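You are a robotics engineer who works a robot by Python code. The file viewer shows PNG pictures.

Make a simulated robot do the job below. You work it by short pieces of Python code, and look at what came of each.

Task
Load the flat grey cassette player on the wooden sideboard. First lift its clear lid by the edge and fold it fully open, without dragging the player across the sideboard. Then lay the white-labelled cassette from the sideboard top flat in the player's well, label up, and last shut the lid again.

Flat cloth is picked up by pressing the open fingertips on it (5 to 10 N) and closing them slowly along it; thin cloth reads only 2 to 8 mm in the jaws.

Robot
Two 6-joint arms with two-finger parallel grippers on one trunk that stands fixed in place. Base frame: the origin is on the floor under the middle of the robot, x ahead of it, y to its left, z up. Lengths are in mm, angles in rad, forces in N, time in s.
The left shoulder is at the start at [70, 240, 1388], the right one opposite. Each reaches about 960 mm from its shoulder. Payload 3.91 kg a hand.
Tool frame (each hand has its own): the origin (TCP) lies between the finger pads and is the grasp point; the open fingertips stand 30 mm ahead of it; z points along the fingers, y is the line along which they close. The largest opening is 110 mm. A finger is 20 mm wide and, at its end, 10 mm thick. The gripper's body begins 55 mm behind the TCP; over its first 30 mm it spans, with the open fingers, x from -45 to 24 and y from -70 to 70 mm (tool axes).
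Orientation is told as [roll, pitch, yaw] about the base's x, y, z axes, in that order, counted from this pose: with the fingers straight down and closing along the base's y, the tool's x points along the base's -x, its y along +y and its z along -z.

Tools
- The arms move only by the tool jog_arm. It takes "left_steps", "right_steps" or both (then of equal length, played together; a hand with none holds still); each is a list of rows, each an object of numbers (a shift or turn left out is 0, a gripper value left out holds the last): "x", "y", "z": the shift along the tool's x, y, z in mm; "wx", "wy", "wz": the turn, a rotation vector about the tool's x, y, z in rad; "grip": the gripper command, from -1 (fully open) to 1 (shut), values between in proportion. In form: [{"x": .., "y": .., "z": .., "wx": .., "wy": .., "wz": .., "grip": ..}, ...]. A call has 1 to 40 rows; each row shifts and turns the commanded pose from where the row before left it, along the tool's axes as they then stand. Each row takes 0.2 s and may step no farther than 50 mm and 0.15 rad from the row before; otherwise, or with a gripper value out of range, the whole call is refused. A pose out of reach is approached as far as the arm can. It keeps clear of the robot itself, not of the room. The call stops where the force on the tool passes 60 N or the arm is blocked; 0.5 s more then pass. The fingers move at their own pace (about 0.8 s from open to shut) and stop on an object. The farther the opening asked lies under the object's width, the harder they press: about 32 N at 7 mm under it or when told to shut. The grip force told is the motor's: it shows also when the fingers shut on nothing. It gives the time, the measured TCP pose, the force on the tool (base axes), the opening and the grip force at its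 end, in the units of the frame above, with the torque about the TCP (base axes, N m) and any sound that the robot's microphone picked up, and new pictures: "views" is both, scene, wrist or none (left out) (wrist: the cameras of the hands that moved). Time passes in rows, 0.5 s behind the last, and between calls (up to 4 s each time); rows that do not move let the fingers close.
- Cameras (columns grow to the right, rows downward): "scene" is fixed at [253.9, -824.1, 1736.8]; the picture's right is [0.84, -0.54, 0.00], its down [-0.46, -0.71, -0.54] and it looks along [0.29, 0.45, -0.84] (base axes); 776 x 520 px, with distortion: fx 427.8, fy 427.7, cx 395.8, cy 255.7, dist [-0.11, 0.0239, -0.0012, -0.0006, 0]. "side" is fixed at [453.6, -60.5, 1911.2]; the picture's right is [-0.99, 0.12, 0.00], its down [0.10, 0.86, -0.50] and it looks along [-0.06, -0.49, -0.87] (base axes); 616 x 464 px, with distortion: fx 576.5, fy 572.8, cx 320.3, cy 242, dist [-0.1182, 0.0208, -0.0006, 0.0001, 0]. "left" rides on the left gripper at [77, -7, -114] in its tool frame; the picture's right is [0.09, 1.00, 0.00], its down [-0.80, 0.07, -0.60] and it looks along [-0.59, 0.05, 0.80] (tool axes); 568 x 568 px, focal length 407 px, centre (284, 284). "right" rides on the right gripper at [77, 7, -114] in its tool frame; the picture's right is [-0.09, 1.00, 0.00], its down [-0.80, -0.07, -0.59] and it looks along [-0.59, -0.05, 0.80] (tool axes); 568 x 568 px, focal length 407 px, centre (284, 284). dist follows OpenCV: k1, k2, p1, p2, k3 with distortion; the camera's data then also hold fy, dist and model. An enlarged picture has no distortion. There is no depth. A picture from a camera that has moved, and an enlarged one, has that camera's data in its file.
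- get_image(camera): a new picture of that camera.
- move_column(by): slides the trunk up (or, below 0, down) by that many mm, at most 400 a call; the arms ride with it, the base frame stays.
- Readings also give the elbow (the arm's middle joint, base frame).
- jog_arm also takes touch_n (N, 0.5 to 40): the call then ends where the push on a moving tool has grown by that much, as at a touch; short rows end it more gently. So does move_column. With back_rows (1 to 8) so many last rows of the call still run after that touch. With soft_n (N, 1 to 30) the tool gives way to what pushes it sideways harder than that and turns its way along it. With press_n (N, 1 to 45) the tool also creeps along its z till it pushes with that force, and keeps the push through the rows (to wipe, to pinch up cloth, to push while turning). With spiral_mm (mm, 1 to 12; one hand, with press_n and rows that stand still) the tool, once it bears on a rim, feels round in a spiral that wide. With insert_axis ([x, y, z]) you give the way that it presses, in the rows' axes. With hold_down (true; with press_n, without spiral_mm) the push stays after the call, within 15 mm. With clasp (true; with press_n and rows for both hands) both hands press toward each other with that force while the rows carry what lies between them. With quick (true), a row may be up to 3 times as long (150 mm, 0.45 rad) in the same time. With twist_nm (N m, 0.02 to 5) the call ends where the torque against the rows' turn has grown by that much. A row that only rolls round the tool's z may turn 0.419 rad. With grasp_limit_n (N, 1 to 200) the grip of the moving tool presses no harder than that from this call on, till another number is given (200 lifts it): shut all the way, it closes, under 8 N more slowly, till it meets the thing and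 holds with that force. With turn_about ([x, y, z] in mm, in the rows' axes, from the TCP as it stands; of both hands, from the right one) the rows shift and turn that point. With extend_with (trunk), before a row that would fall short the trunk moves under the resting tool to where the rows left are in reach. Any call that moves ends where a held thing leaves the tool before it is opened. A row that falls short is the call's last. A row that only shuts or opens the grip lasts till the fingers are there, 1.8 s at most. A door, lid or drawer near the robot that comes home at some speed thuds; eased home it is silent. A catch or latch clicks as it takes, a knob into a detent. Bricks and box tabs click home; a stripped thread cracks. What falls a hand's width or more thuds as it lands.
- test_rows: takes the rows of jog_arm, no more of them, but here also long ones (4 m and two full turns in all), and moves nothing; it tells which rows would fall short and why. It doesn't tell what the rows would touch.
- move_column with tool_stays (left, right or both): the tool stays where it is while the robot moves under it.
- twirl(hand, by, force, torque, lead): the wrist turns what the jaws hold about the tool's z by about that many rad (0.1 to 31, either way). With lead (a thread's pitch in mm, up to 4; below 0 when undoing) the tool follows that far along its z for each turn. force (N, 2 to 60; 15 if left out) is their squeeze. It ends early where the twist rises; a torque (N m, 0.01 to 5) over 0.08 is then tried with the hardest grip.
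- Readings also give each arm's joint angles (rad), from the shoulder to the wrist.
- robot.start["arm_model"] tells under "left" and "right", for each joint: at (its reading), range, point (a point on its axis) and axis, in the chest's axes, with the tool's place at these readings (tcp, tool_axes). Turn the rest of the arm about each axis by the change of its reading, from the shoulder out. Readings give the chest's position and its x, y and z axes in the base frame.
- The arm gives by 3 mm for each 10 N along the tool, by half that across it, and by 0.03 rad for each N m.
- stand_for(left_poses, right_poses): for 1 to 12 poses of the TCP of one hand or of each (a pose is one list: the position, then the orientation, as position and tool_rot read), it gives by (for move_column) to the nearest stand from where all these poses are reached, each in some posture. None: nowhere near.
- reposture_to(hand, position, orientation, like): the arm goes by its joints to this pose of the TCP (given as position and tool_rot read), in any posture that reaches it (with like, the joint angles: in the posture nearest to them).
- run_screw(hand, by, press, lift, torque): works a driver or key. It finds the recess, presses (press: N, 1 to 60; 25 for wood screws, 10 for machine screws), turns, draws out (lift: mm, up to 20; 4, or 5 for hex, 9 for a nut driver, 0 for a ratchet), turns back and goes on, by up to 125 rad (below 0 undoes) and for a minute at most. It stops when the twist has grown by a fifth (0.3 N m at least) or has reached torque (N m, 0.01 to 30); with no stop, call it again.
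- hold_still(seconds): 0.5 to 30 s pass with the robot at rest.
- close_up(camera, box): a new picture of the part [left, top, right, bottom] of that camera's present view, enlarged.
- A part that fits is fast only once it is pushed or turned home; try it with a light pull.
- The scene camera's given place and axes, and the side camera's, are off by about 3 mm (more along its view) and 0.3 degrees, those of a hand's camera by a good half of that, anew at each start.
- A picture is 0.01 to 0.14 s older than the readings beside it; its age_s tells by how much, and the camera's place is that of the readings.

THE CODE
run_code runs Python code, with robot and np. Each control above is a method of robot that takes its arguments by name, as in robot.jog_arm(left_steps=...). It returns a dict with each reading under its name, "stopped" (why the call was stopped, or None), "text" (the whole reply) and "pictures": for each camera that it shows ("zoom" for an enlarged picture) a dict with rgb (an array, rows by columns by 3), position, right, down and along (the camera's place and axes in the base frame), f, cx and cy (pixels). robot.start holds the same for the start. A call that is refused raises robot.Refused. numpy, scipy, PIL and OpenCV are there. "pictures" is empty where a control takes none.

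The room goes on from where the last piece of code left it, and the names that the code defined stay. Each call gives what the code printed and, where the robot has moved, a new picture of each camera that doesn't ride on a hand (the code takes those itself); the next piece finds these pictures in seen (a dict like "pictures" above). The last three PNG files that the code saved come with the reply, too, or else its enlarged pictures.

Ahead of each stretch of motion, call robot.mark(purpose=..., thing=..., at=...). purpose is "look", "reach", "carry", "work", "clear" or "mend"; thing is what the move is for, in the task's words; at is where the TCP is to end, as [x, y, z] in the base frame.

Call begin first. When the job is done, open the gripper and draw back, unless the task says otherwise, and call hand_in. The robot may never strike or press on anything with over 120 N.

Request:
begin()

```text
The code runs in /workdir/runs/start0.
time: 0.0
left_position: [724.5, 239.5, 1001.1]
left_tool_rot: [0.001, 0.003, 0.001]
left_contact_force: [-0.1, 0.1, -0.4]
left_torque: [-0.03, 0.02, 0.01]
left_gripper_width: 110.0
left_gripper_force: 0.2
left_joint angles: [0.775, 0.0, 0.0, 1.091, 0.0, -1.864, 0.0]
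left_elbow: [370.9, 240.5, 1108.8]
right_position: [375.4, -451.5, 1092.0]
right_tool_rot: [0.002, 0.0, 0.0]
right_contact_force: [0.0, 0.3, 0.2]
right_torque: [-0.04, -0.03, 0.02]
right_gripper_width: 109.8
right_gripper_force: 0.1
right_joint angles: [-0.314, 1.548, 0.0, 2.217, 1.358, -1.333, 0.668]
right_elbow: [84.7, -649.4, 1373.0]
trunk travel left (down, up): [-883.0, 57.0]
chest position: [4.3, -1.5, 1387.8]
chest axes: [[1.0, -0.0002, -0.0028], [0.0002, 1.0, 0.0014], [0.0028, -0.0014, 1.0]]
at 0 s; pictures: scene, side
```

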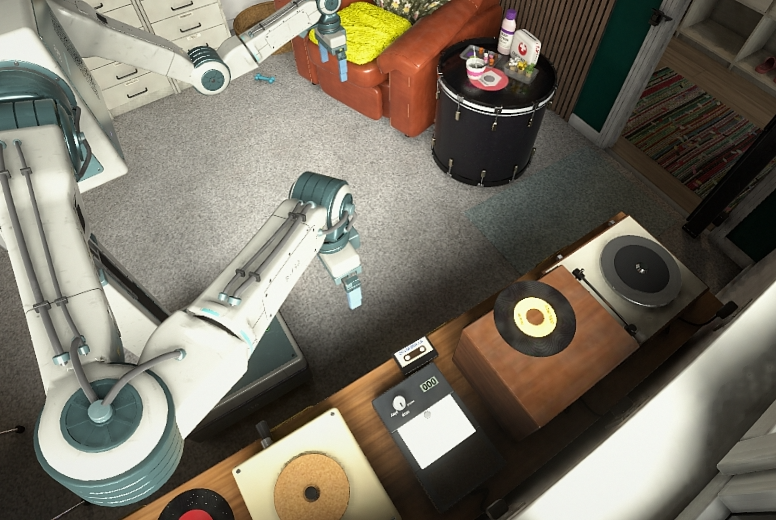

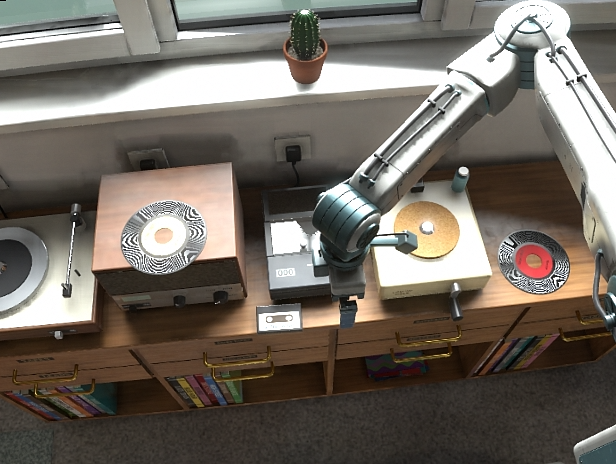

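```python
print(robot.start.keys())
print(robot.start['text'] if 'text' in robot.start else '')
print(robot.start['arm_model'])
from PIL import Image
def save(p,name): Image.fromarray(p['rgb']).save(name)
r=robot.close_up(camera='scene',box=[350,320,530,520]); z1=r['pictures']['zoom']; save(z1,'a.png')
print({k:v for k,v in z1.items() if k!='rgb'}, z1['rgb'].shape)
r=robot.close_up(camera='side',box=[230,170,390,350]); z2=r['pictures']['zoom']; save(z2,'b.png')
print({k:v for k,v in z2.items() if k!='rgb'}, z2['rgb'].shape)
r=robot.get_image(camera='right'); w0=r['pictures']['right']; save(w0,'c.png')
print({k:v for k,v in w0.items() if k!='rgb'})
```

```text
dict_keys(['stopped', 'text', 'time', 'left_position', 'left_tool_rot', 'left_contact_force', 'left_torque', 'left_gripper_width', 'left_gripper_force', 'left_joint angles', 'left_elbow', 'right_position', 'right_tool_rot', 'right_contact_force', 'right_torque', 'right_gripper_width', 'right_gripper_force', 'right_joint angles', 'right_elbow', 'trunk travel left (down, up)', 'chest position', 'chest axes', 'pictures', 'arm_model'])
time: 0.0
left_position: [724.5, 239.5, 1001.1]
left_tool_rot: [0.001, 0.003, 0.001]
left_contact_force: [-0.1, 0.1, -0.4]
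left_torque: [-0.03, 0.02, 0.01]
left_gripper_width: 110.0
left_gripper_force: 0.2
left_joint angles: [0.775, 0.0, 0.0, 1.091, 0.0, -1.864, 0.0]
left_elbow: [370.9, 240.5, 1108.8]
right_position: [375.4, -451.5, 1092.0]
right_tool_rot: [0.002, 0.0, 0.0]
right_contact_force: [0.0, 0.3, 0.2]
right_torque: [-0.04, -0.03, 0.02]
right_gripper_width: 109.8
right_gripper_force: 0.1
right_joint angles: [-0.314, 1.548, 0.0, 2.217, 1.358, -1.333, 0.668]
right_elbow: [84.7, -649.4, 1373.0]
trunk travel left (down, up): [-883.0, 57.0]
chest position: [4.3, -1.5, 1387.8]
chest axes: [[1.0, -0.0002, -0.0028], [0.0002, 1.0, 0.0014], [0.0028, -0.0014, 1.0]]
{'left': {'at': [0.77493, 0.00087, 0.0, 1.09153, 0.00087, -1.86454, -0.00035], 'range': [[-1.15192, 2.96706], [-0.40143, 2.56563], [0.0, 0.0], [0.03491, 2.51327], [-2.86234, 2.86234], [-2.00713, 2.00713], [-3.00197, 3.00197]], 'point': [[66.1, 167.7, 0.6], [66.1, 241.9, 0.5], [152.4, 241.9, -87.1], [368.0, 241.9, -277.5], [484.0, 241.9, -262.8], [718.0, 242.1, -190.8], [718.2, 242.0, -245.8]], 'axis': [[0.0, -1.0, 0.0014], [0.7125, 0.001, 0.7017], [0.0, 0.0, 0.0], [0.0006, -1.0, 0.0008], [-0.9558, -0.0008, -0.294], [0.0003, -1.0, 0.0016], [-0.0047, 0.0016, 1.0]], 'slides': [False, False, False, False, False, False, False], 'tcp': [718.9, 241.8, -380.8], 'tool_axes': [[-1.0, 0.0001, -0.0047], [0.0001, 1.0, -0.0016], [0.0047, -0.0016, -1.0]]}, 'right': {'at': [-0.31486, 1.54863, 0.0, 2.21692, 1.35856, -1.33308, 0.66829], 'range': [[-1.15192, 2.96706], [-0.40143, 2.56563], [0.0, 0.0], [0.03491, 2.51327], [-2.86234, 2.86234], [-2.00713, 2.00713], [-3.00197, 3.00197]], 'point': [[66.1, -163.9, 1.1], [66.1, -238.1, 1.2], [65.2, -361.0, -1.2], [82.3, -648.0, -13.0], [181.7, -594.6, -43.9], [368.7, -447.4, -101.0], [368.9, -447.5, -156.0]],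 'axis': [[0.0, -1.0, 0.0014], [-0.9517, 0.0004, 0.307], [0.0, 0.0, 0.0], [0.3069, -0.0209, 0.9515], [0.7639, 0.6017, -0.2332], [0.6195, -0.785, 0.0042], [0.0044, -0.0019, -1.0]], 'slides': [False, False, False, False, False, False, False], 'tcp': [369.5, -447.7, -291.0], 'tool_axes': [[-1.0, 0.0001, -0.0044], [0.0001, 1.0, -0.0019], [0.0044, -0.0019, -1.0]]}}
{'position': array([ 253.9, -824.1, 1736.8]), 'right': array([ 0.8404, -0.5419,  0.    ]), 'down': array([-0.4568, -0.7084, -0.538 ]), 'along': array([ 0.2916,  0.4521, -0.843 ]), 'f': 1032.4, 'cx': 274.1, 'cy': -156.0, 'age_s': 0.048} (519, 776, 3)
{'position': array([ 453.6,  -60.5, 1911.2]), 'right': array([-0.9932,  0.1162,  0.    ]), 'down': array([ 0.1008,  0.8614, -0.4979]), 'along': array([-0.0579, -0.4945, -0.8672]), 'f': 1461.2, 'cx': 334.2, 'cy': 184.3, 'age_s': 0.037} (462, 616, 3)
{'position': array([ 298.8, -444.3, 1206.2]), 'right': array([0.0889, 0.996 , 0.0019]), 'down': array([ 0.8026, -0.0728,  0.5921]), 'along': array([ 0.5899, -0.0512, -0.8059]), 'f': 407.4, 'cx': 284.0, 'cy': 284.0, 'age_s': 0.055}
at 0 s; pictures: a.png, b.png, c.png
```

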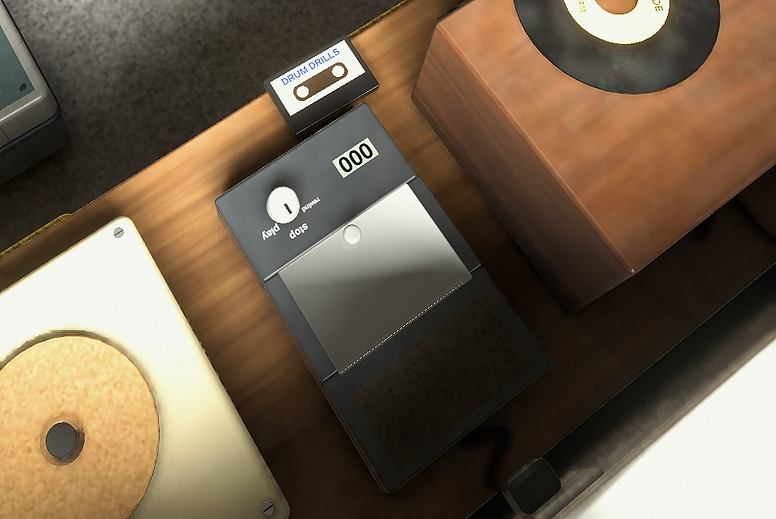

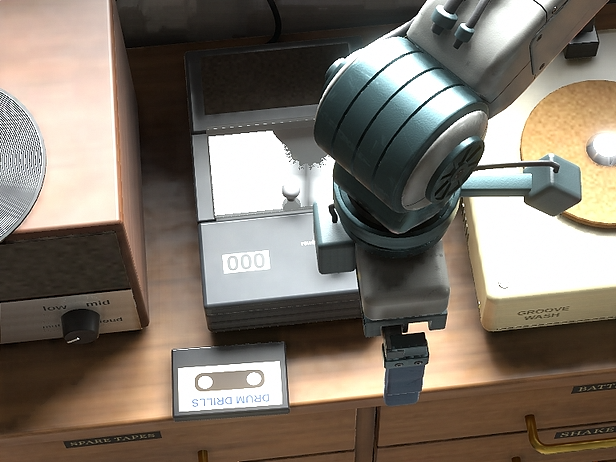

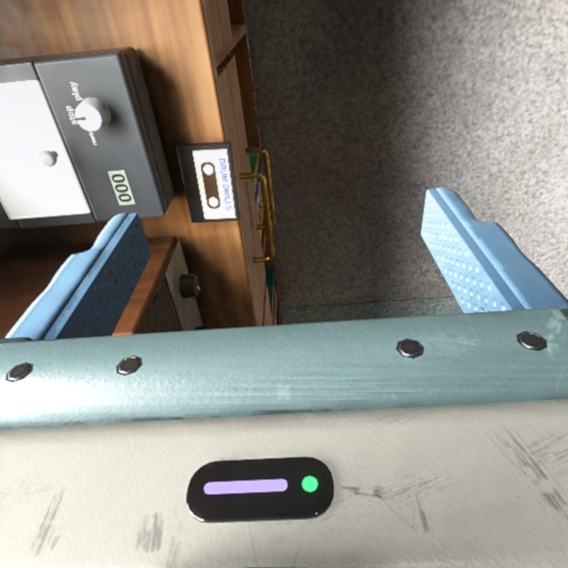

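```python
import cv2
def zoom(cam,box,name):
    r=robot.close_up(camera=cam,box=box); z=r['pictures']['zoom']; save(z,name); print(name,{k:v for k,v in z.items() if k in('f','cx','cy')}, z['rgb'].shape); return z
A=zoom('scene',[380,375,490,475],'a.png')
B=zoom('side',[255,205,335,285],'b.png')
C=zoom('right',[0,40,200,240],'c.png')
```

```text
a.png {'f': 2074.8, 'cx': 190.1, 'cy': -584.7} (519, 776, 3)
b.png {'f': 3302.3, 'cx': 453.2, 'cy': 213.4} (462, 616, 3)
c.png {'f': 1157.0, 'cx': 806.6, 'cy': 693.0} (568, 568, 3)
at 0 s; pictures: a.png, b.png, c.png
```

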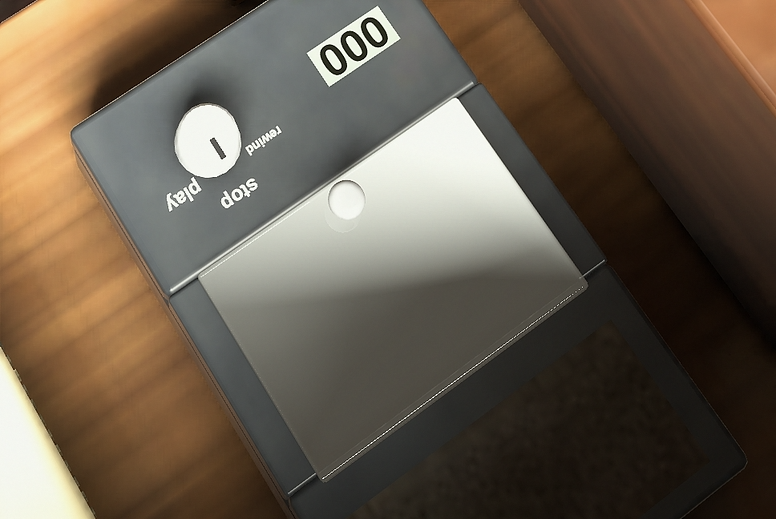

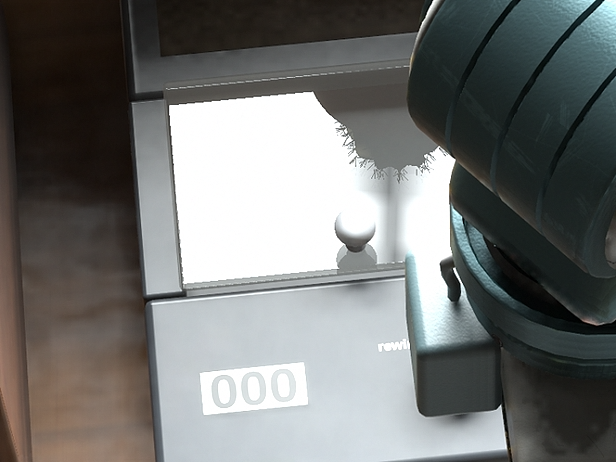

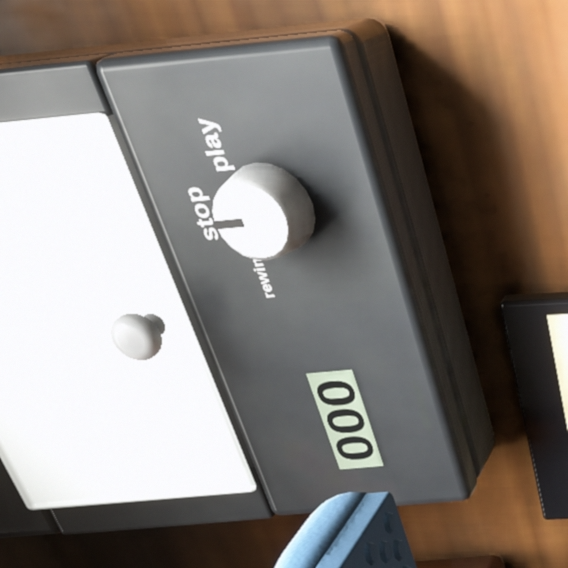

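```python
def ray(p,u,v):
    d=np.array(p['along'])+(u-p['cx'])/p['f']*np.array(p['right'])+(v-p['cy'])/p['f']*np.array(p['down'])
    return np.array(p['position'],float), d/np.linalg.norm(d)
def tri(*obs):
    M=np.zeros((3,3)); b=np.zeros(3); rs=[]
    for p,u,v in obs:
        o,d=ray(p,u,v); P=np.eye(3)-np.outer(d,d); M+=P; b+=P@o; rs.append((o,P))
    X=np.linalg.solve(M,b)
    return X.round(1), [round(float(np.linalg.norm(P@(X-o))),1) for o,P in rs]
def onz(p,u,v,z):
    o,d=ray(p,u,v); return (o+d*(z-o[2])/d[2]).round(1)
def proj(p,X):
    d=np.array(X,float)-p['position']; zz=d@p['along']
    return np.array([p['cx']+p['f']*(d@p['right'])/zz, p['cy']+p['f']*(d@p['down'])/zz])
print('knob',tri((A,346.5,199.5),(B,355,225),(C,136,337)))
print('lid front +x',tri((A,457,97),(B,184,289),(C,256,490)))
print('lid front -x',tri((A,199,276),(C,105,113)))
print('lid back +x',tri((A,588,287),(B,165,89),(C,29,509)))
print('counter', tri((A,379,6),(B,203,415),(C,383,466)), tri((A,400,39),(B,200,372),(C,339,469)), tri((A,307,53),(B,308,405),(C,353,369)), tri((A,329,86),(B,306,362),(C,306,374)))
print('body front -x', tri((A,72,134),(C,335,36)))
A2=zoom('scene',[385,325,450,385],'a.png')
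B2=zoom('side',[245,290,315,345],'b.png')
C2=zoom('right',[150,125,270,245],'c.png')
```

```text
knob (array([ 418.2, -694.9,  797.4]), [0.7, 0.5, 1.1])
lid front +x (array([ 487.4, -683.3,  781.8]), [0.7, 1.2, 1.0])
lid front -x (array([ 349.7, -683.9,  778.6]), [0.8, 0.8])
lid back +x (array([ 487.7, -778.2,  780.1]), [0.7, 1.6, 1.5])
counter (array([ 483.5, -630.3,  777.8]), [0.5, 0.6, 0.9]) (array([ 482.9, -648.1,  778.6]), [0.8, 0.3, 0.8]) (array([ 443.4, -629.8,  777.4]), [0.6, 0.6, 1.0]) (array([ 442.8, -647.6,  779.1]), [0.6, 1.0, 1.3])
body front -x (array([ 334.9, -601.7,  773.4]), [1.0, 1.0])
a.png {'f': 3612.0, 'cx': 202.2, 'cy': -587.2} (519, 776, 3)
b.png {'f': 4763.0, 'cx': 642.5, 'cy': -399.9} (462, 616, 3)
c.png {'f': 1928.4, 'cx': 634.3, 'cy': 752.6} (568, 568, 3)
at 0 s; pictures: a.png, b.png, c.png
```

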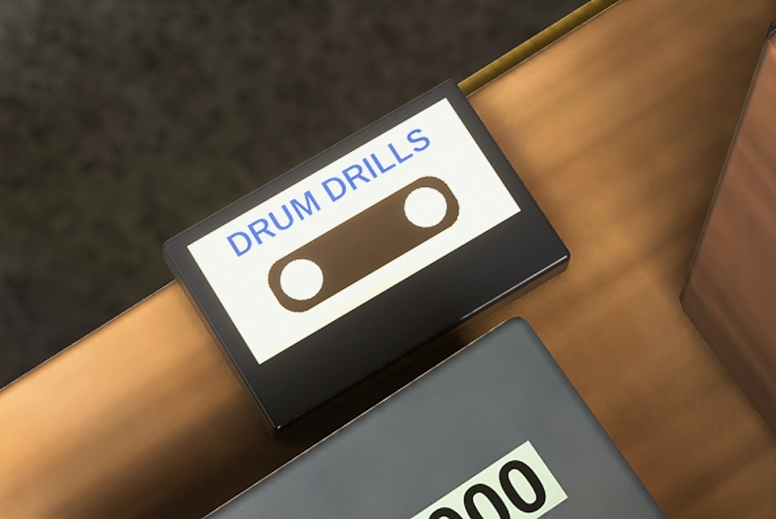

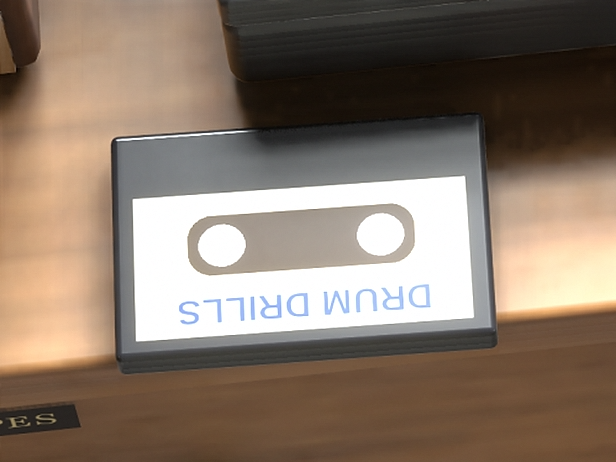

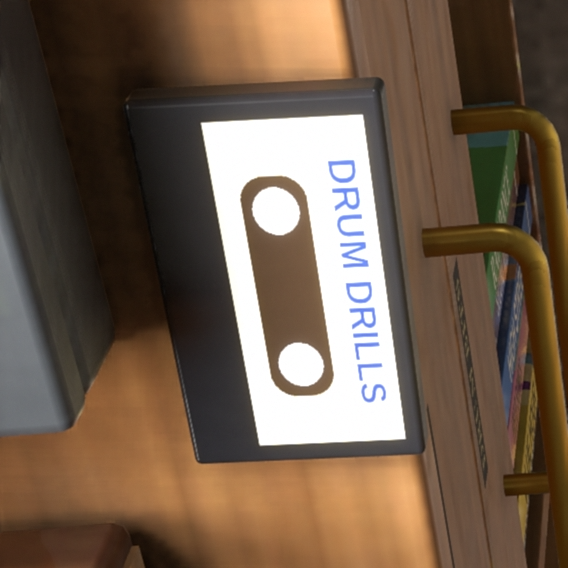

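```python
L1=tri((A2,447,98),(B2,137,341),(C2,405,439)); L2=tri((A2,521,210),(B2,133,199),(C2,259,445)); L3=tri((A2,259,363),(B2,465,176),(C2,201,123)); L4=tri((A2,187,246),(B2,473,318),(C2,363,114))
for l in (L1,L2,L3,L4): print(l)
print('hubs',tri((A2,425,207),(B2,221.5,245),(C2,301,364)),tri((A2,301,279),(B2,380.5,234),(C2,276,210)))
print('corners',tri((A2,452,79),(B2,117,361),(C2,424,452)),tri((A2,570,255),(B2,112,138),(C2,197,463)),tri((A2,277,429),(B2,483,113),(C2,127,97)),tri((A2,163,245),(B2,496,333),(C2,382,88)))
print('table edge', [onz(A2,*p,720) for p in[(0,389),(172,284),(468,96),(620,3)]], [onz(B2,*p,720) for p in[(0,368),(110,358),(500,318),(616,305)]],[onz(C2,*p,720) for p in[(343,0),(357,77),(424,460),(440,567)]])
print('radio top', tri((z1,437,22),(z2,119,222)),tri((z1,633,271),(z2,108,0)))
print('play knob', tri((A,208,141),(C,250,216)))
print('body back', tri((z1,551,366),(z2,184,50)), onz(z1,386,491,778), onz(z1,551,366,778), onz(z1,365,103,778), onz(z1,215,201,778))
print('lid corners on z', [onz(A,*p,780) for p in [(457,97),(199,276),(588,287),(323,482),(169,296),(476,82),(289,495),(606,261)]])
S0=zoom('side',[150,0,450,225],'a.png')
S1=zoom('scene',[400,220,776,520],'b.png')
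```

```text
(array([ 532.5, -525.9,  734.3]), [0.7, 0.9, 1.2])
(array([ 530.7, -565.7,  734.6]), [0.7, 0.7, 1.0])
(array([ 442.8, -562.1,  734.6]), [0.9, 0.8, 1.4])
(array([ 444.5, -522.3,  733.6]), [1.1, 0.8, 1.4])
hubs (array([ 508.3, -549.9,  734.4]), [0.9, 0.7, 1.1]) (array([ 466.4, -548.2,  734.2]), [1.0, 0.7, 1.2])
corners (array([ 537.8, -521.6,  732.7]), [0.9, 0.8, 1.2]) (array([ 535.1, -584.1,  733.8]), [0.8, 0.6, 0.9]) (array([ 436.3, -579.9,  732.5]), [0.2, 0.4, 0.5]) (array([ 439. , -517.5,  732.1]), [1.0, 0.4, 1.3])
table edge [array([ 378.5, -524.8,  720. ]), array([ 436.2, -525.4,  720. ]), array([ 541.3, -524.7,  720. ]), array([ 597.1, -525.2,  720. ])] [array([ 569.7, -527.3,  720. ]), array([ 540.7, -526.7,  720. ]), array([ 437.2, -525.9,  720. ]), array([ 406.2, -526. ,  720. ])] [array([ 422.2, -525.5,  720. ]), array([ 440.7, -525.3,  720. ]), array([ 547.6, -525. ,  720. ]), array([ 582.5, -525.7,  720. ])]
radio top (array([ 555.6, -611. ,  920.8]), [0.4, 0.4]) (array([ 561.7, -846. ,  896.5]), [3.5, 3.5])
play knob (array([ 382.5, -641.2,  792.8]), [1.3, 1.3])
body back (array([ 501. , -868.6,  777. ]), [0.9, 0.9]) [ 332.2 -865.2  778. ] [ 499.9 -868.3  778. ] [ 500.  -601.9  778. ] [ 333.6 -602.2  778. ]
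lid corners on z [array([ 488.1, -683.7,  780. ]), array([ 348.8, -684.2,  780. ]), array([ 487.4, -778.9,  780. ]), array([ 348.4, -778.6,  780. ]), array([ 333.5, -684. ,  780. ]), array([ 499.4, -683. ,  780. ]), array([ 333.9, -775. ,  780. ]), array([ 500.6, -774.8,  780. ])]
a.png {'f': 1137.0, 'cx': 349.9, 'cy': 495.7} (462, 616, 3)
b.png {'f': 658.2, 'cx': 81.7, 'cy': 59.0} (519, 776, 3)
at 0 s; pictures: a.png, b.png
```

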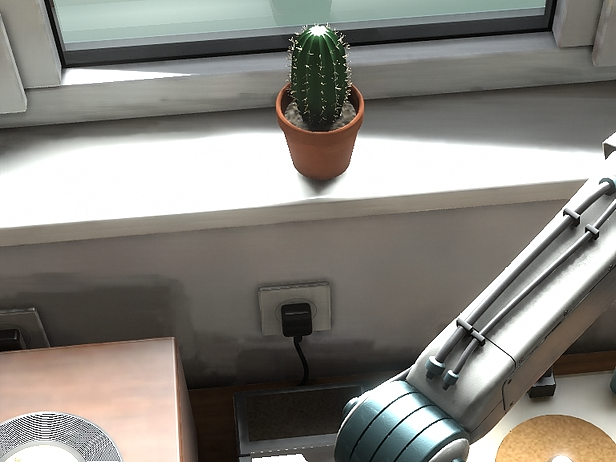

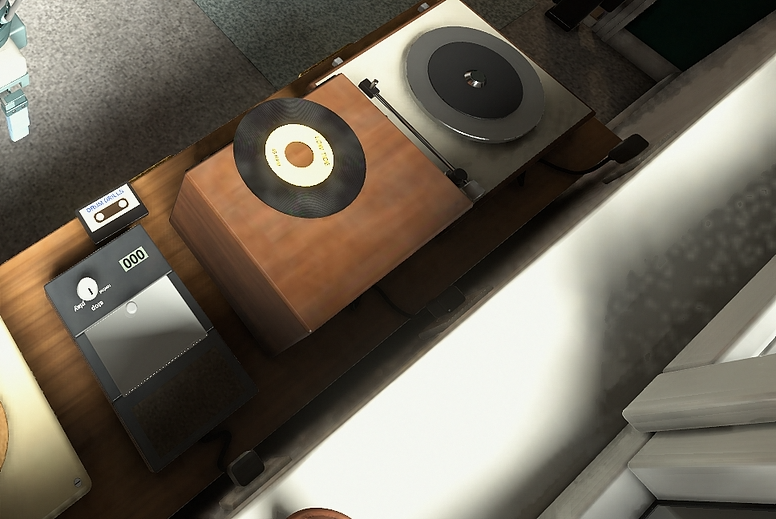

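```python
def yzline(*obs):
    M=np.zeros((2,2)); b=np.zeros(2)
    for p,u,v in obs:
        o,d=ray(p,u,v); o=o[1:]; d=d[1:]/np.linalg.norm(d[1:]); P=np.eye(2)-np.outer(d,d); M+=P; b+=P@o
    return np.linalg.solve(M,b).round(1)
print('sill edge',yzline((S1,192,519),(S0,300,204)),yzline((S1,500,268),(S0,0,229)))
print('cactus pot rim front',tri((S1,308,510),(S0,320,135)))
print('radio', tri((S1,185,173),(z2,119,222)), tri((S1,310,331),(S0,174,338)), tri((S1,169,220),(z2,147,326)))
print('washer', tri((z1,125,216),(z2,484,303)))
from scipy.spatial.transform import Rotation as Rot
R0=np.diag([-1.,1,-1])
def RM(rpy): return Rot.from_euler('xyz',rpy).as_matrix()@R0
def RPY(R): return Rot.from_matrix(R@R0.T).as_euler('xyz')
def Rx(a): return Rot.from_rotvec([a,0,0]).as_matrix()
def Rz(a): return Rot.from_rotvec([0,0,a]).as_matrix()
Rg=RM([0,0,-np.pi/2]); print(Rg.round(2))
H=np.array([418.2,-777,779.]); K=np.array([418.2,-694.9,797.4])
def lidpose(th,tilt,off=23):
    k=H+Rx(th)@(K-H); R=Rx(tilt)@Rg
    return k-R[:,2]*off,R
for mx,t in[(110,10),(120,20),(135,35)]:
    poses=[]
    for th,tl in[(0,-15),(60,0),(mx,t)]:
        p,R=lidpose(np.radians(th),np.radians(tl)); poses.append([*map(float,p),*map(float,RPY(R))])
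    poses.append([487,-551,754,0,0,-1.61]); poses.append([418,-730,785,0,0,-1.57])
    print(np.round(poses[2],2),robot.stand_for(right_poses=poses))
G=zoom('scene',[280,160,400,320],'a.png')
G2=zoom('side',[290,170,430,335],'b.png')
G3=zoom('scene',[300,0,370,90],'c.png')
```

```text
sill edge [-899.5 1050.3] [-903.9 1047. ]
cactus pot rim front (array([ 386.8, -935.7, 1109.1]), [5.9, 5.9])
radio (array([ 555.2, -611.2,  920.2]), [0.9, 0.9]) (array([ 555.7, -845.8,  919.8]), [0.6, 0.6]) (array([ 555.4, -610.2,  729.2]), [0.3, 0.3])
washer (array([ 262.2, -572.2,  784.2]), [3.3, 3.3])
[[-0.  1.  0.]
 [ 1.  0.  0.]
 [ 0.  0. -1.]]
[ 4.1820e+02 -8.2636e+02  8.7251e+02  0.0000e+00  1.7000e-01 -1.5700e+00] {'stopped': None, 'text': 'by: -200.0', 'by': -200.0, 'pictures': {}}
[ 4.1820e+02 -8.4185e+02  8.6251e+02  0.0000e+00  3.5000e-01 -1.5700e+00] {'stopped': None, 'text': 'by: None', 'by': None, 'pictures': {}}
[ 4.1820e+02 -8.6126e+02  8.4288e+02  0.0000e+00  6.1000e-01 -1.5700e+00] {'stopped': None, 'text': 'by: None', 'by': None, 'pictures': {}}
a.png {'f': 1372.4, 'cx': 569.3, 'cy': 310.6} (519, 776, 3)
b.png {'f': 1592.8, 'cx': 197.2, 'cy': 201.2} (462, 616, 3)
c.png {'f': 2257.5, 'cx': 720.7, 'cy': 1407.8} (519, 776, 3)
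at 0 s; pictures: scene, side, a.png, b.png, c.png
```

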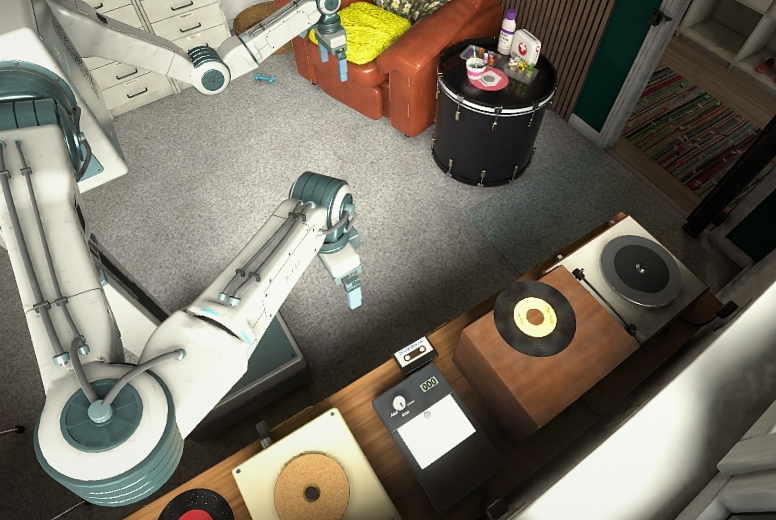

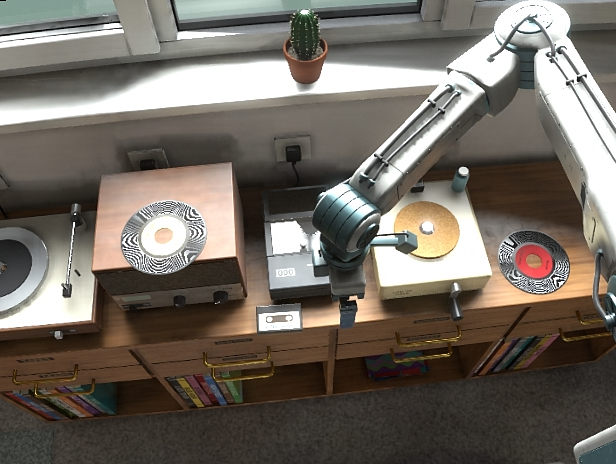

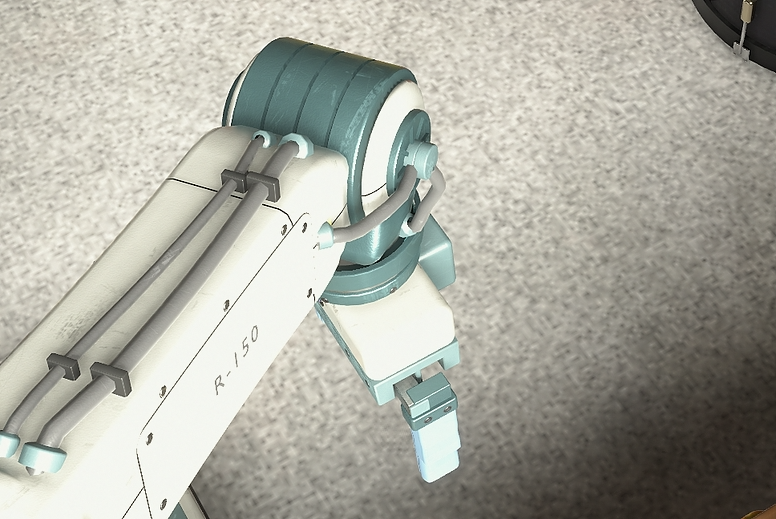

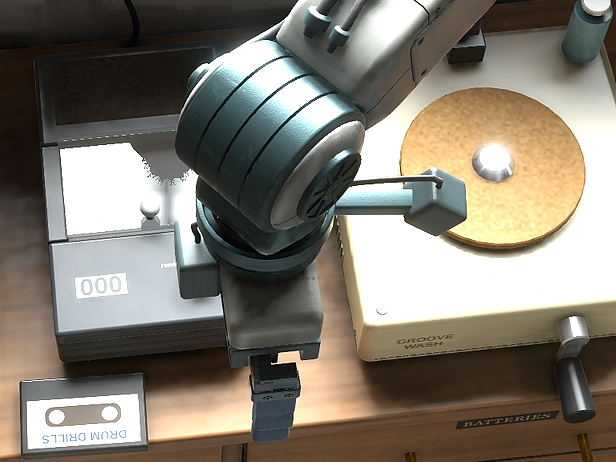

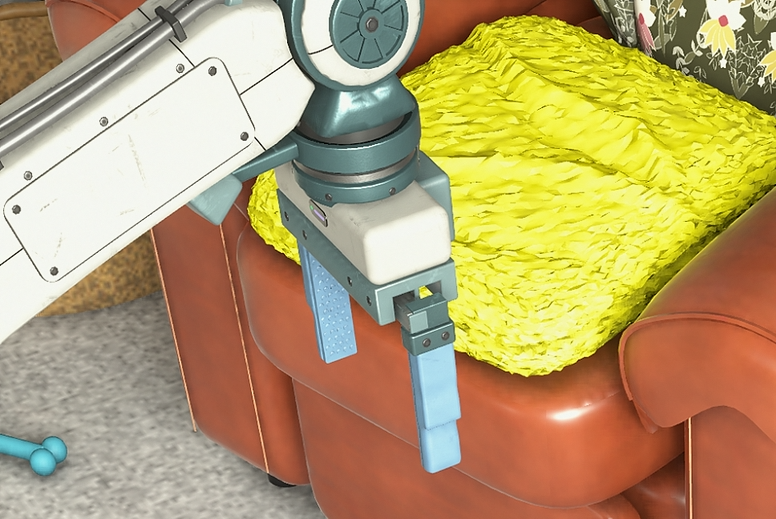

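```python
from scipy.optimize import least_squares
am=robot.start['arm_model']['right']
def fk(q):
    R=np.eye(3); t=np.zeros(3); pts=[]; axs=[]
    for i in range(7):
        a=np.array(am['axis'][i]); p=np.array(am['point'][i])
        pts.append(R@p+t); axs.append(R@a)
        Ri=Rot.from_rotvec(a*(q[i]-am['at'][i])).as_matrix()
        t=R@(p-Ri@p)+t; R=R@Ri
    return R@np.array(am['tcp'])+t, R@np.array(am['tool_axes']).T, pts, axs
def ik(p,R,dz,q0=None):
    ch=np.array([5.,-3,1383+dz]); q0=np.array(am['at'] if q0 is None else q0)
    def f(q):
        t,Rr,_,_=fk(q); return np.r_[t+ch-p,300*Rot.from_matrix(Rr@R.T).as_rotvec(),q[2]]
    s=least_squares(f,q0); t,Rr,pts,axs=fk(s.x)
    return s.x,np.linalg.norm(s.fun),pts[3]+ch,pts[5]+ch,axs[5]
for dz in (-100,-150,-200):
    print(dz); q=None
    for p,R in [lidpose(np.radians(a),0) for a in (0,60,90,110,120)]+[(np.array([487,-551,754.]),Rg),(np.array([487,-551,850.]),Rg),(np.array([418,-730,785.]),Rg)]:
        q,e,el,w,ax=ik(p,R,dz,q); print(p.round(),q.round(2),round(e,1),'el',el.round(),'w',w.round(),ax.round(2))
# wrist drum size
Wc=np.array([375.4,-451.5,1282]); ax=np.array([0.6195,-0.785,0])
from PIL import ImageDraw
for im,nm in((G,'a.png'),(G2,'b.png')):
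    I=Image.fromarray(im['rgb']); d=ImageDraw.Draw(I)
    e1=np.array([0,0,1.]); e2=np.cross(ax,e1)
    for s,rr in((-35,37),(35,37),(55,6),(-55,6)):
        d.line([tuple(proj(im,Wc+ax*s+rr*(np.cos(a)*e1+np.sin(a)*e2))) for a in np.linspace(0,6.29,40)],fill='red')
    T=np.array([375.4,-451.5,1092])
    for P in([-10,55,-30],[10,55,-30],[-10,-55,-30],[10,-55,-30],[-10,65,-30],[10,65,-30],[-10,-65,-30],[10,-65,-30],[45,25,80],[45,-25,80],[45,25,120],[45,-25,120]):
        u,v=proj(im,T+P); d.ellipse([u-1.5,v-1.5,u+1.5,v+1.5],fill='red')
    I.save(nm)
```

```text
-100
[ 418. -695.  820.] [-0.07  1.06  0.    1.32  1.09 -1.39  1.35] 0.0 el [  78. -600. 1085.] w [ 418. -695. 1010.] [-0.22 -0.98 -0.  ]
[ 418. -752.  882.] [-0.03  1.19 -0.    1.23  1.22 -1.42  1.25] 0.0 el [  87. -622. 1132.] w [ 418. -752. 1072.] [-0.32 -0.95 -0.  ]
[ 418. -795.  884.] [ 0.11  1.15 -0.    1.05  1.15 -1.46  1.1 ] 0.0 el [ 109. -616. 1121.] w [ 418. -795. 1074.] [-0.46 -0.89 -0.  ]
[ 418. -822.  873.] [ 0.23  1.1  -0.    0.89  1.06 -1.47  0.97] 0.0 el [ 133. -607. 1108.] w [ 418. -822. 1063.] [-0.56 -0.83 -0.  ]
[ 418. -834.  864.] [ 0.29  1.07  0.    0.8   1.01 -1.46  0.91] 0.0 el [ 147. -602. 1103.] w [ 418. -834. 1054.] [-0.61 -0.79 -0.  ]
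[ 487. -551.  754.] [ 0.12  0.67 -0.    1.38  0.67 -1.55  1.45] 0.0 el [ 131. -496.  968.] w [ 487. -551.  944.] [-0.12 -0.99 -0.  ]
[ 487. -551.  850.] [ 0.13  0.81 -0.    1.57  0.81 -1.7   1.57] 0.0 el [ 128. -537. 1006.] w [ 487. -551. 1040.] [ 0. -1. -0.]
[ 418. -730.  785.] [ 0.03  0.99  0.    1.12  1.02 -1.36  1.19] 0.0 el [ 100. -583. 1060.] w [ 418. -730.  975.] [-0.37 -0.93 -0.  ]
-150
[ 418. -695.  820.] [-0.13  1.19  0.    1.41  1.22 -1.39  1.42] 0.0 el [  72. -622. 1082.] w [ 418. -695. 1010.] [-0.15 -0.99 -0.  ]
[ 418. -752.  882.] [-0.1   1.32 -0.    1.3   1.36 -1.41  1.3 ] 0.0 el [  81. -639. 1133.] w [ 418. -752. 1072.] [-0.27 -0.96 -0.  ]
[ 418. -795.  884.] [ 0.06  1.25 -0.    1.12  1.26 -1.49  1.15] 0.0 el [  99. -631. 1108.] w [ 418. -795. 1074.] [-0.41 -0.91 -0.  ]
[ 418. -822.  873.] [ 0.19  1.19  0.    0.98  1.15 -1.52  1.03] 0.0 el [ 120. -621. 1088.] w [ 418. -822. 1063.] [-0.52 -0.86 -0.  ]
[ 418. -834.  864.] [ 0.25  1.15  0.    0.91  1.09 -1.53  0.97] 0.0 el [ 132. -616. 1079.] w [ 418. -834. 1054.] [-0.57 -0.82 -0.  ]
[ 487. -551.  754.] [ 0.12  0.74  0.    1.49  0.74 -1.63  1.52] 0.0 el [ 128. -518.  936.] w [ 487. -551.  944.] [-0.06 -1.   -0.  ]
[ 487. -551.  850.] [ 0.15  0.88 -0.    1.65  0.89 -1.78  1.63] 0.0 el [ 132. -557.  979.] w [ 487. -551. 1040.] [ 0.06 -1.   -0.  ]
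[ 418. -730.  785.] [-0.02  1.09 -0.    1.23  1.13 -1.4   1.26] 0.0 el [  87. -606. 1046.] w [ 418. -730.  975.] [-0.3  -0.95 -0.  ]
-200
[ 418. -695.  820.] [-0.22  1.36 -0.    1.48  1.39 -1.34  1.48] 0.0 el [  72. -642. 1098.] w [ 418. -695. 1010.] [-0.09 -1.   -0.  ]
[ 418. -752.  882.] [-0.32  1.57 -0.    1.34  1.65 -1.27  1.33] 1.1 el [  90. -651. 1179.] w [ 419. -752. 1072.] [-0.24 -0.97 -0.  ]
[ 418. -795.  884.] [-0.64  1.78 -0.    1.18  2.03 -1.06  1.13] 0.0 el [ 138. -642. 1241.] w [ 418. -795. 1074.] [-0.43 -0.9  -0.  ]
[ 418. -822.  873.] [-0.85  1.87 -0.    1.04  2.28 -0.99  0.96] 0.0 el [ 175. -633. 1250.] w [ 418. -822. 1063.] [-0.58 -0.82 -0.  ]
[ 418. -834.  864.] [-0.96  1.91  0.    0.98  2.42 -0.96  0.87] 0.0 el [ 194. -628. 1247.] w [ 418. -834. 1054.] [-0.64 -0.76 -0.  ]
[ 487. -551.  754.] [-1.19  2.33  0.    1.58  2.32 -0.38  1.58] 0.0 el [ 340. -538. 1273.] w [ 487. -551.  944.] [ 0.01 -1.   -0.  ]
[ 487. -551.  850.] [-0.87  2.2   0.    1.7   2.05 -0.63  1.75] 0.0 el [ 267. -573. 1325.] w [ 487. -551. 1040.] [ 0.18 -0.98 -0.  ]
[ 418. -730.  785.] [-1.01  1.92  0.    1.31  2.24 -0.69  1.19] 0.0 el [ 202. -626. 1244.] w [ 418. -730.  975.] [-0.38 -0.93 -0.  ]
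at 0 s; pictures: a.png, b.png
```

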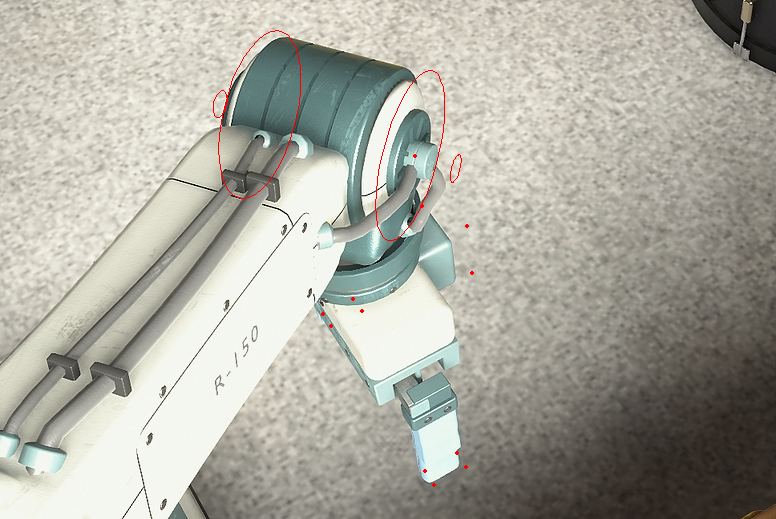

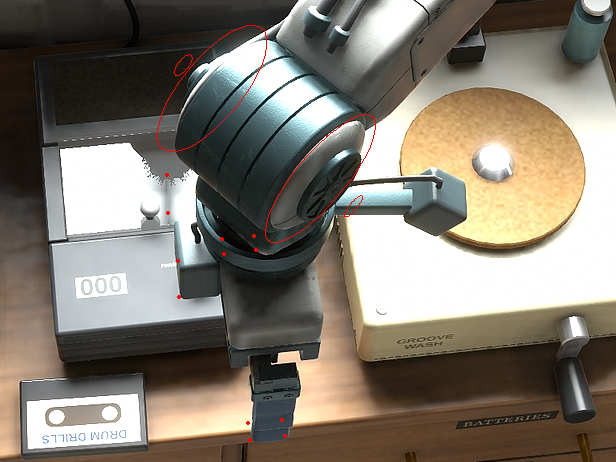

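```python
last=dict(robot.start)
def cur(): return np.array(last['right_position'],float), RM(last['right_tool_rot'])
def gw(w): return float(np.clip(1-2*w/110,-1,1))
def rows_for(poses,grips=None,start=None):
    p,R=cur() if start is None else start; rows=[]
    for i,(p2,R2) in enumerate(poses):
        d=R.T@(p2-p); w=Rot.from_matrix(R.T@R2).as_rotvec()
        row=dict(zip(('x','y','z','wx','wy','wz'),map(float,np.r_[d,w])))
        if grips is not None and grips[i] is not None: row['grip']=float(grips[i])
        rows.append(row); p,R=p2,R2
    return rows
def ease(n):
    t=(np.arange(n)+.5)/n; v=np.minimum(1,np.minimum(t,1-t)/0.25*0.8+0.2); return np.cumsum(v)/v.sum()
def path(p2,R2,n,ctrl=(),start=None):
    p,R=cur() if start is None else start; w=Rot.from_matrix(R.T@R2).as_rotvec(); out=[]
    P=[p]+[np.array(c,float) for c in ctrl]+[np.array(p2,float)]
    def bez(s):
        Q=P
        while len(Q)>1: Q=[a*(1-s)+b*s for a,b in zip(Q,Q[1:])]
        return Q[0]
    ss=np.linspace(0,1,200); pts=np.array([bez(s) for s in ss]); L=np.r_[0,np.cumsum(np.linalg.norm(np.diff(pts,axis=0),axis=1))]+ss*1e-6
    for s in ease(n): out.append((bez(np.interp(s*L[-1],L,ss)),R@Rot.from_rotvec(w*s).as_matrix()))
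    return out
def show(r):
    print({k:r.get(k) for k in('time','stopped','right_position','right_tool_rot','right_contact_force','right_torque','right_gripper_width','right_gripper_force')})
    for l in r['text'].split('\n'):
        if not l.startswith(('left_','right_','time','chest','trunk')): print('  >',l)
def jog(rows,**k):
    global last
    r=robot.jog_arm(right_steps=rows,**k); last=r; show(r); return r
pre=np.array([418.2,-697,868.])
robot.mark(purpose='reach',thing='clear lid of the cassette player',at=pre.tolist())
last=robot.move_column(by=-100); show(last)
n=15; rows=rows_for(path(pre,Rg,n,ctrl=[(412,-665,950)]),[gw(44)]*n)
t=robot.test_rows(right_steps=rows); print(t['text'])
r=jog(rows,views='wrist'); w1=r['pictures']['right']; save(w1,'a.png'); print(r['text'])
```

```text
{'time': 1.9, 'stopped': None, 'right_position': [375.7, -450.9, 990.8], 'right_tool_rot': [0.002, 0.0, 0.0], 'right_contact_force': [0.6, 0.4, 0.9], 'right_torque': [0.01, 0.04, 0.02], 'right_gripper_width': 109.8, 'right_gripper_force': 0.0}
right hand would fall short: row 1, 2, 3, 4 (row 1: the arm can't take that pose from this posture; short by 5.0 mm and 0.017 rad; another posture of the arm reaches the last pose; with extend_with the robot looks for a place from which the rows are in reach)
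{'time': 3.0, 'stopped': None, 'right_position': [376.5, -452.3, 992.1], 'right_tool_rot': [0.004, 0.006, -0.01], 'right_contact_force': [0.6, -1.1, 0.1], 'right_torque': [-0.03, 0.02, 0.03], 'right_gripper_width': 44.4, 'right_gripper_force': 0.0}
  > right hand out of reach, approached as far as the arm can: row 1 (row 1: the arm can't take that pose from this posture; short by 5.0 mm and 0.017 rad)
  > right joints allow a turn about the tool's z of: [2.269, -3.665]
time: 3.0
left_position: [724.1, 239.4, 902.9]
left_tool_rot: [0.001, 0.003, 0.001]
left_contact_force: [0.1, 0.1, -0.4]
left_torque: [0.01, -0.04, 0.01]
left_gripper_width: 110.0
left_gripper_force: 0.0
left_joint angles: [0.775, 0.0, 0.0, 1.089, 0.0, -1.864, 0.0]
left_elbow: [369.8, 241.2, 1009.8]
right_position: [376.5, -452.3, 992.1]
right_tool_rot: [0.004, 0.006, -0.01]
right_contact_force: [0.6, -1.1, 0.1]
right_torque: [-0.03, 0.02, 0.03]
right_gripper_width: 44.4
right_gripper_force: 0.0
right_joint angles: [-0.309, 1.539, 0.0, 2.208, 1.363, -1.342, 0.667]
right_elbow: [86.5, -647.6, 1268.1]
right hand out of reach, approached as far as the arm can: row 1 (row 1: the arm can't take that pose from this posture; short by 5.0 mm and 0.017 rad)
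right joints allow a turn about the tool's z of: [2.269, -3.665]
trunk travel left (down, up): [-783.0, 157.0]
chest position: [2.6, -1.6, 1286.8]
chest axes: [[1.0, 0.0, -0.0028], [0.0, 1.0, 0.0014], [0.0028, -0.0014, 1.0]]
at 3 s; pictures: scene, side, a.png
```

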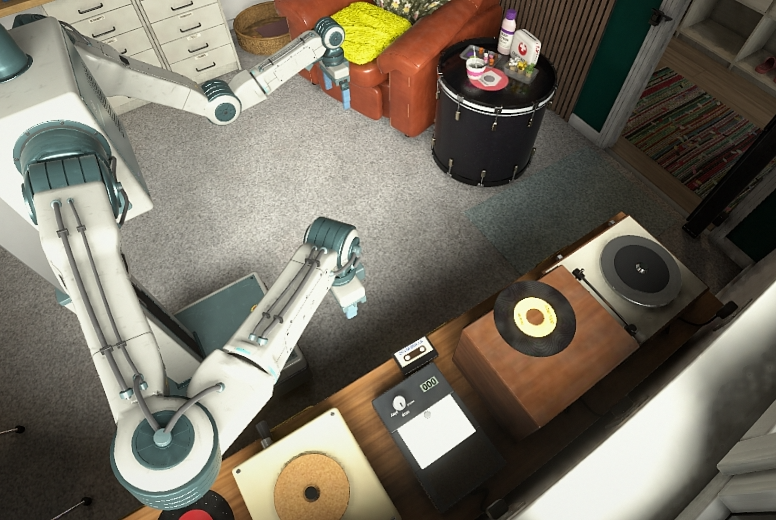

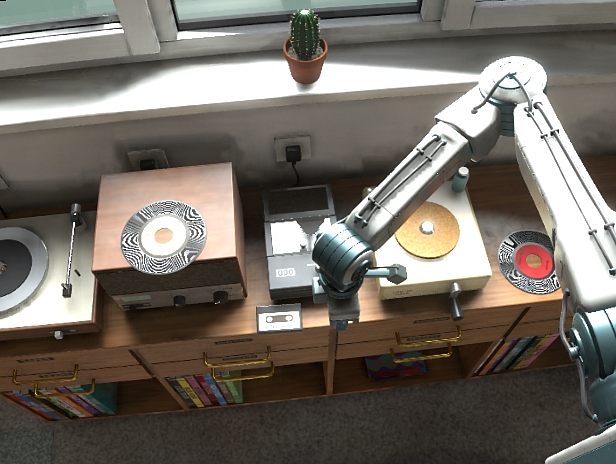

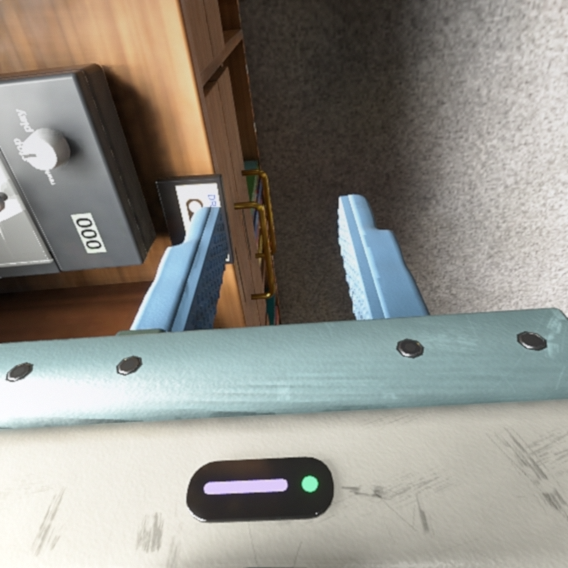

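```python
for ctrl in ([(412,-665,950)],[(440,-500,930),(420,-690,910)],[(470,-500,920),(425,-680,900)]):
    P=path(pre,Rg,15,ctrl=ctrl); q=np.array(last['right_joint angles'])
    print(ctrl)
    for p,R in P:
        q,e,el,w,ax=ik(p,R,-100,q); print('  ',p.round(),q.round(2),round(e,1))
    print(robot.test_rows(right_steps=rows_for(P))['text'])
```

```text
[(412, -665, 950)]
   [ 378. -459.  991.] [-0.33  1.57 -0.    2.19  1.39 -1.31  0.69] 0.7
   [ 380. -471.  988.] [-0.33  1.57 -0.    2.15  1.39 -1.31  0.72] 4.1
   [ 383. -488.  984.] [-0.34  1.57  0.    2.11  1.4  -1.3   0.77] 8.2
   [ 386. -510.  979.] [-0.35  1.57  0.    2.04  1.42 -1.29  0.83] 12.4
   [ 390. -533.  973.] [-0.36  1.57  0.    1.98  1.43 -1.27  0.89] 15.2
   [ 394. -555.  966.] [-0.38  1.57 -0.    1.91  1.45 -1.25  0.95] 16.4
   [ 398. -578.  958.] [-0.39  1.57  0.    1.84  1.47 -1.22  1.01] 15.9
   [ 401. -599.  950.] [-0.41  1.57  0.    1.78  1.49 -1.19  1.08] 13.6
   [ 405. -621.  940.] [-0.43  1.57  0.    1.71  1.51 -1.16  1.14] 9.5
   [ 408. -641.  928.] [-0.46  1.57 -0.    1.65  1.53 -1.12  1.2 ] 3.5
   [ 412. -661.  914.] [-0.32  1.42  0.    1.59  1.42 -1.25  1.26] 0.0
   [ 415. -677.  899.] [-0.22  1.31 -0.    1.51  1.33 -1.33  1.31] 0.0
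   [ 417. -688.  885.] [-0.17  1.25 -0.    1.46  1.27 -1.37  1.35] 0.0
   [ 418. -694.  875.] [-0.14  1.21 -0.    1.42  1.23 -1.38  1.39] 0.0
   [ 418. -697.  868.] [-0.12  1.19  0.    1.4   1.21 -1.39  1.41] 0.0
right hand would fall short: row 1, 2, 3, 4 (row 1: the arm can't take that pose from this posture; short by 5.0 mm and 0.017 rad; another posture of the arm reaches the last pose; with extend_with the robot looks for a place from which the rows are in reach)
[(440, -500, 930), (420, -690, 910)]
   [ 381. -456.  988.] [-0.21  1.38  0.    2.18  1.31 -1.51  0.65] 0.0
   [ 388. -463.  980.] [-0.17  1.31  0.    2.15  1.27 -1.57  0.67] 0.0
   [ 396. -476.  971.] [-0.16  1.27 -0.    2.1   1.24 -1.59  0.71] 0.0
   [ 405. -494.  960.] [-0.15  1.25 -0.    2.03  1.23 -1.58  0.78] 0.0
   [ 411. -515.  950.] [-0.16  1.26  0.    1.97  1.23 -1.55  0.84] 0.0
   [ 416. -537.  941.] [-0.17  1.27  0.    1.91  1.23 -1.51  0.92] 0.0
   [ 419. -559.  933.] [-0.18  1.28 -0.    1.84  1.25 -1.47  0.99] 0.0
   [ 421. -582.  925.] [-0.19  1.29  0.    1.78  1.26 -1.44  1.06] 0.0
   [ 422. -604.  918.] [-0.2   1.29  0.    1.71  1.27 -1.42  1.12] 0.0
   [ 423. -627.  910.] [-0.2   1.28 -0.    1.65  1.27 -1.4   1.19] 0.0
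   [ 422. -650.  902.] [-0.18  1.27  0.    1.58  1.27 -1.39  1.25] 0.0
   [ 421. -670.  893.] [-0.17  1.25  0.    1.51  1.26 -1.39  1.31] 0.0
   [ 420. -685.  884.] [-0.15  1.23 -0.    1.45  1.25 -1.39  1.35] 0.0
   [ 419. -694.  875.] [-0.13  1.2   0.    1.42  1.23 -1.39  1.38] 0.0
   [ 418. -697.  868.] [-0.12  1.19 -0.    1.4   1.21 -1.39  1.41] 0.0
every row is in reach
[(470, -500, 920), (425, -680, 900)]
   [ 382. -455.  988.] [-0.19  1.36  0.    2.18  1.3  -1.54  0.64] 0.0
   [ 391. -461.  981.] [-0.14  1.27  0.    2.14  1.25 -1.62  0.66] 0.0
   [ 402. -472.  971.] [-0.1   1.2   0.    2.09  1.2  -1.67  0.7 ] 0.0
   [ 414. -488.  959.] [-0.08  1.15 -0.    2.02  1.17 -1.68  0.75] 0.0
   [ 423. -507.  947.] [-0.07  1.14  0.    1.95  1.15 -1.67  0.81] 0.0
   [ 429. -529.  937.] [-0.07  1.14 -0.    1.89  1.14 -1.64  0.88] 0.0
   [ 433. -551.  928.] [-0.08  1.15  0.    1.82  1.15 -1.6   0.95] 0.0
   [ 435. -574.  919.] [-0.09  1.16  0.    1.76  1.16 -1.56  1.02] 0.0
   [ 435. -598.  911.] [-0.1   1.18 -0.    1.69  1.17 -1.52  1.1 ] 0.0
   [ 433. -621.  904.] [-0.11  1.19 -0.    1.63  1.19 -1.49  1.17] 0.0
   [ 430. -644.  896.] [-0.12  1.2  -0.    1.56  1.21 -1.45  1.24] 0.0
   [ 426. -666.  888.] [-0.13  1.21  0.    1.5   1.22 -1.42  1.3 ] 0.0
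   [ 423. -682.  880.] [-0.13  1.2  -0.    1.45  1.22 -1.41  1.35] 0.0
   [ 420. -692.  874.] [-0.12  1.2   0.    1.42  1.22 -1.4   1.39] 0.0
   [ 418. -697.  868.] [-0.12  1.19 -0.    1.4   1.21 -1.39  1.41] 0.0
every row is in reach
at 3 s; pictures: scene, side
```

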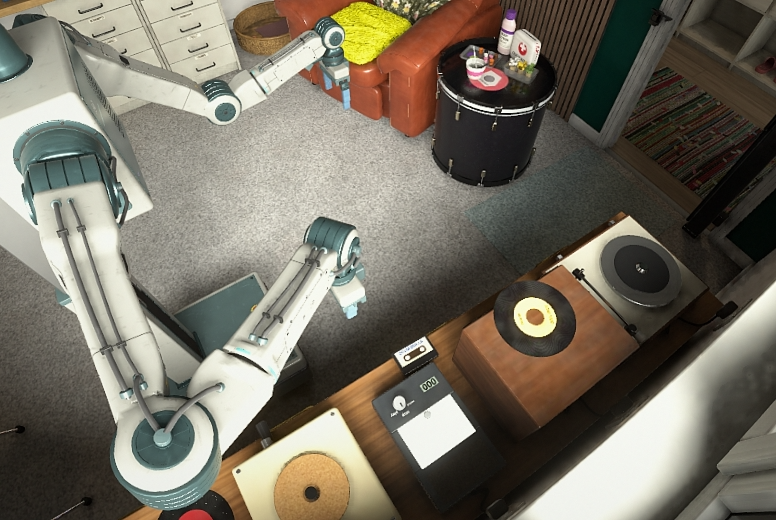

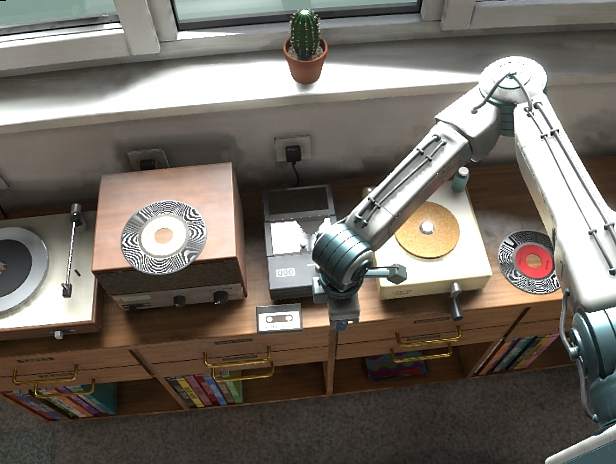

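```python
def safe_jog(rows,**k):
    t=robot.test_rows(right_steps=rows)['text']
    if 'every row is in reach' not in t: raise RuntimeError(t)
    return jog(rows,**k)
pre=np.array([418.2,-697,860.])
robot.mark(purpose='reach',thing='clear lid of the cassette player',at=pre.tolist())
r=safe_jog(rows_for(path(pre,Rg,15,ctrl=[(440,-500,930),(420,-690,910)])),views='wrist'); w1=r['pictures']['right']; save(w1,'a.png')
print(proj(w1,K),{k:v for k,v in w1.items() if k!='rgb'})
D=zoom('right',[110,40,410,340],'b.png')
B3=zoom('side',[245,290,315,345],'c.png')
```

```text
{'time': 7.3, 'stopped': None, 'right_position': [417.0, -698.1, 861.8], 'right_tool_rot': [0.003, -0.002, -1.576], 'right_contact_force': [-0.1, -0.9, -0.3], 'right_torque': [0.0, -0.01, 0.03], 'right_gripper_width': 44.4, 'right_gripper_force': 0.2}
  > right joints allow a turn about the tool's z of: [1.571, -4.363]
[288.56175592 178.96546016] {'position': array([ 422.1, -622.6,  975.9]), 'right': array([ 0.9959, -0.091 ,  0.0034]), 'down': array([-0.0751, -0.8001,  0.5951]), 'along': array([-0.0513, -0.5929, -0.8036]), 'f': 407.4, 'cx': 284.0, 'cy': 284.0, 'age_s': 0.034}
b.png {'f': 771.3, 'cx': 329.4, 'cy': 462.0} (568, 568, 3)
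c.png {'f': 4763.0, 'cx': 642.5, 'cy': -399.9} (462, 616, 3)
at 7 s; pictures: scene, side, a.png, b.png, c.png
```

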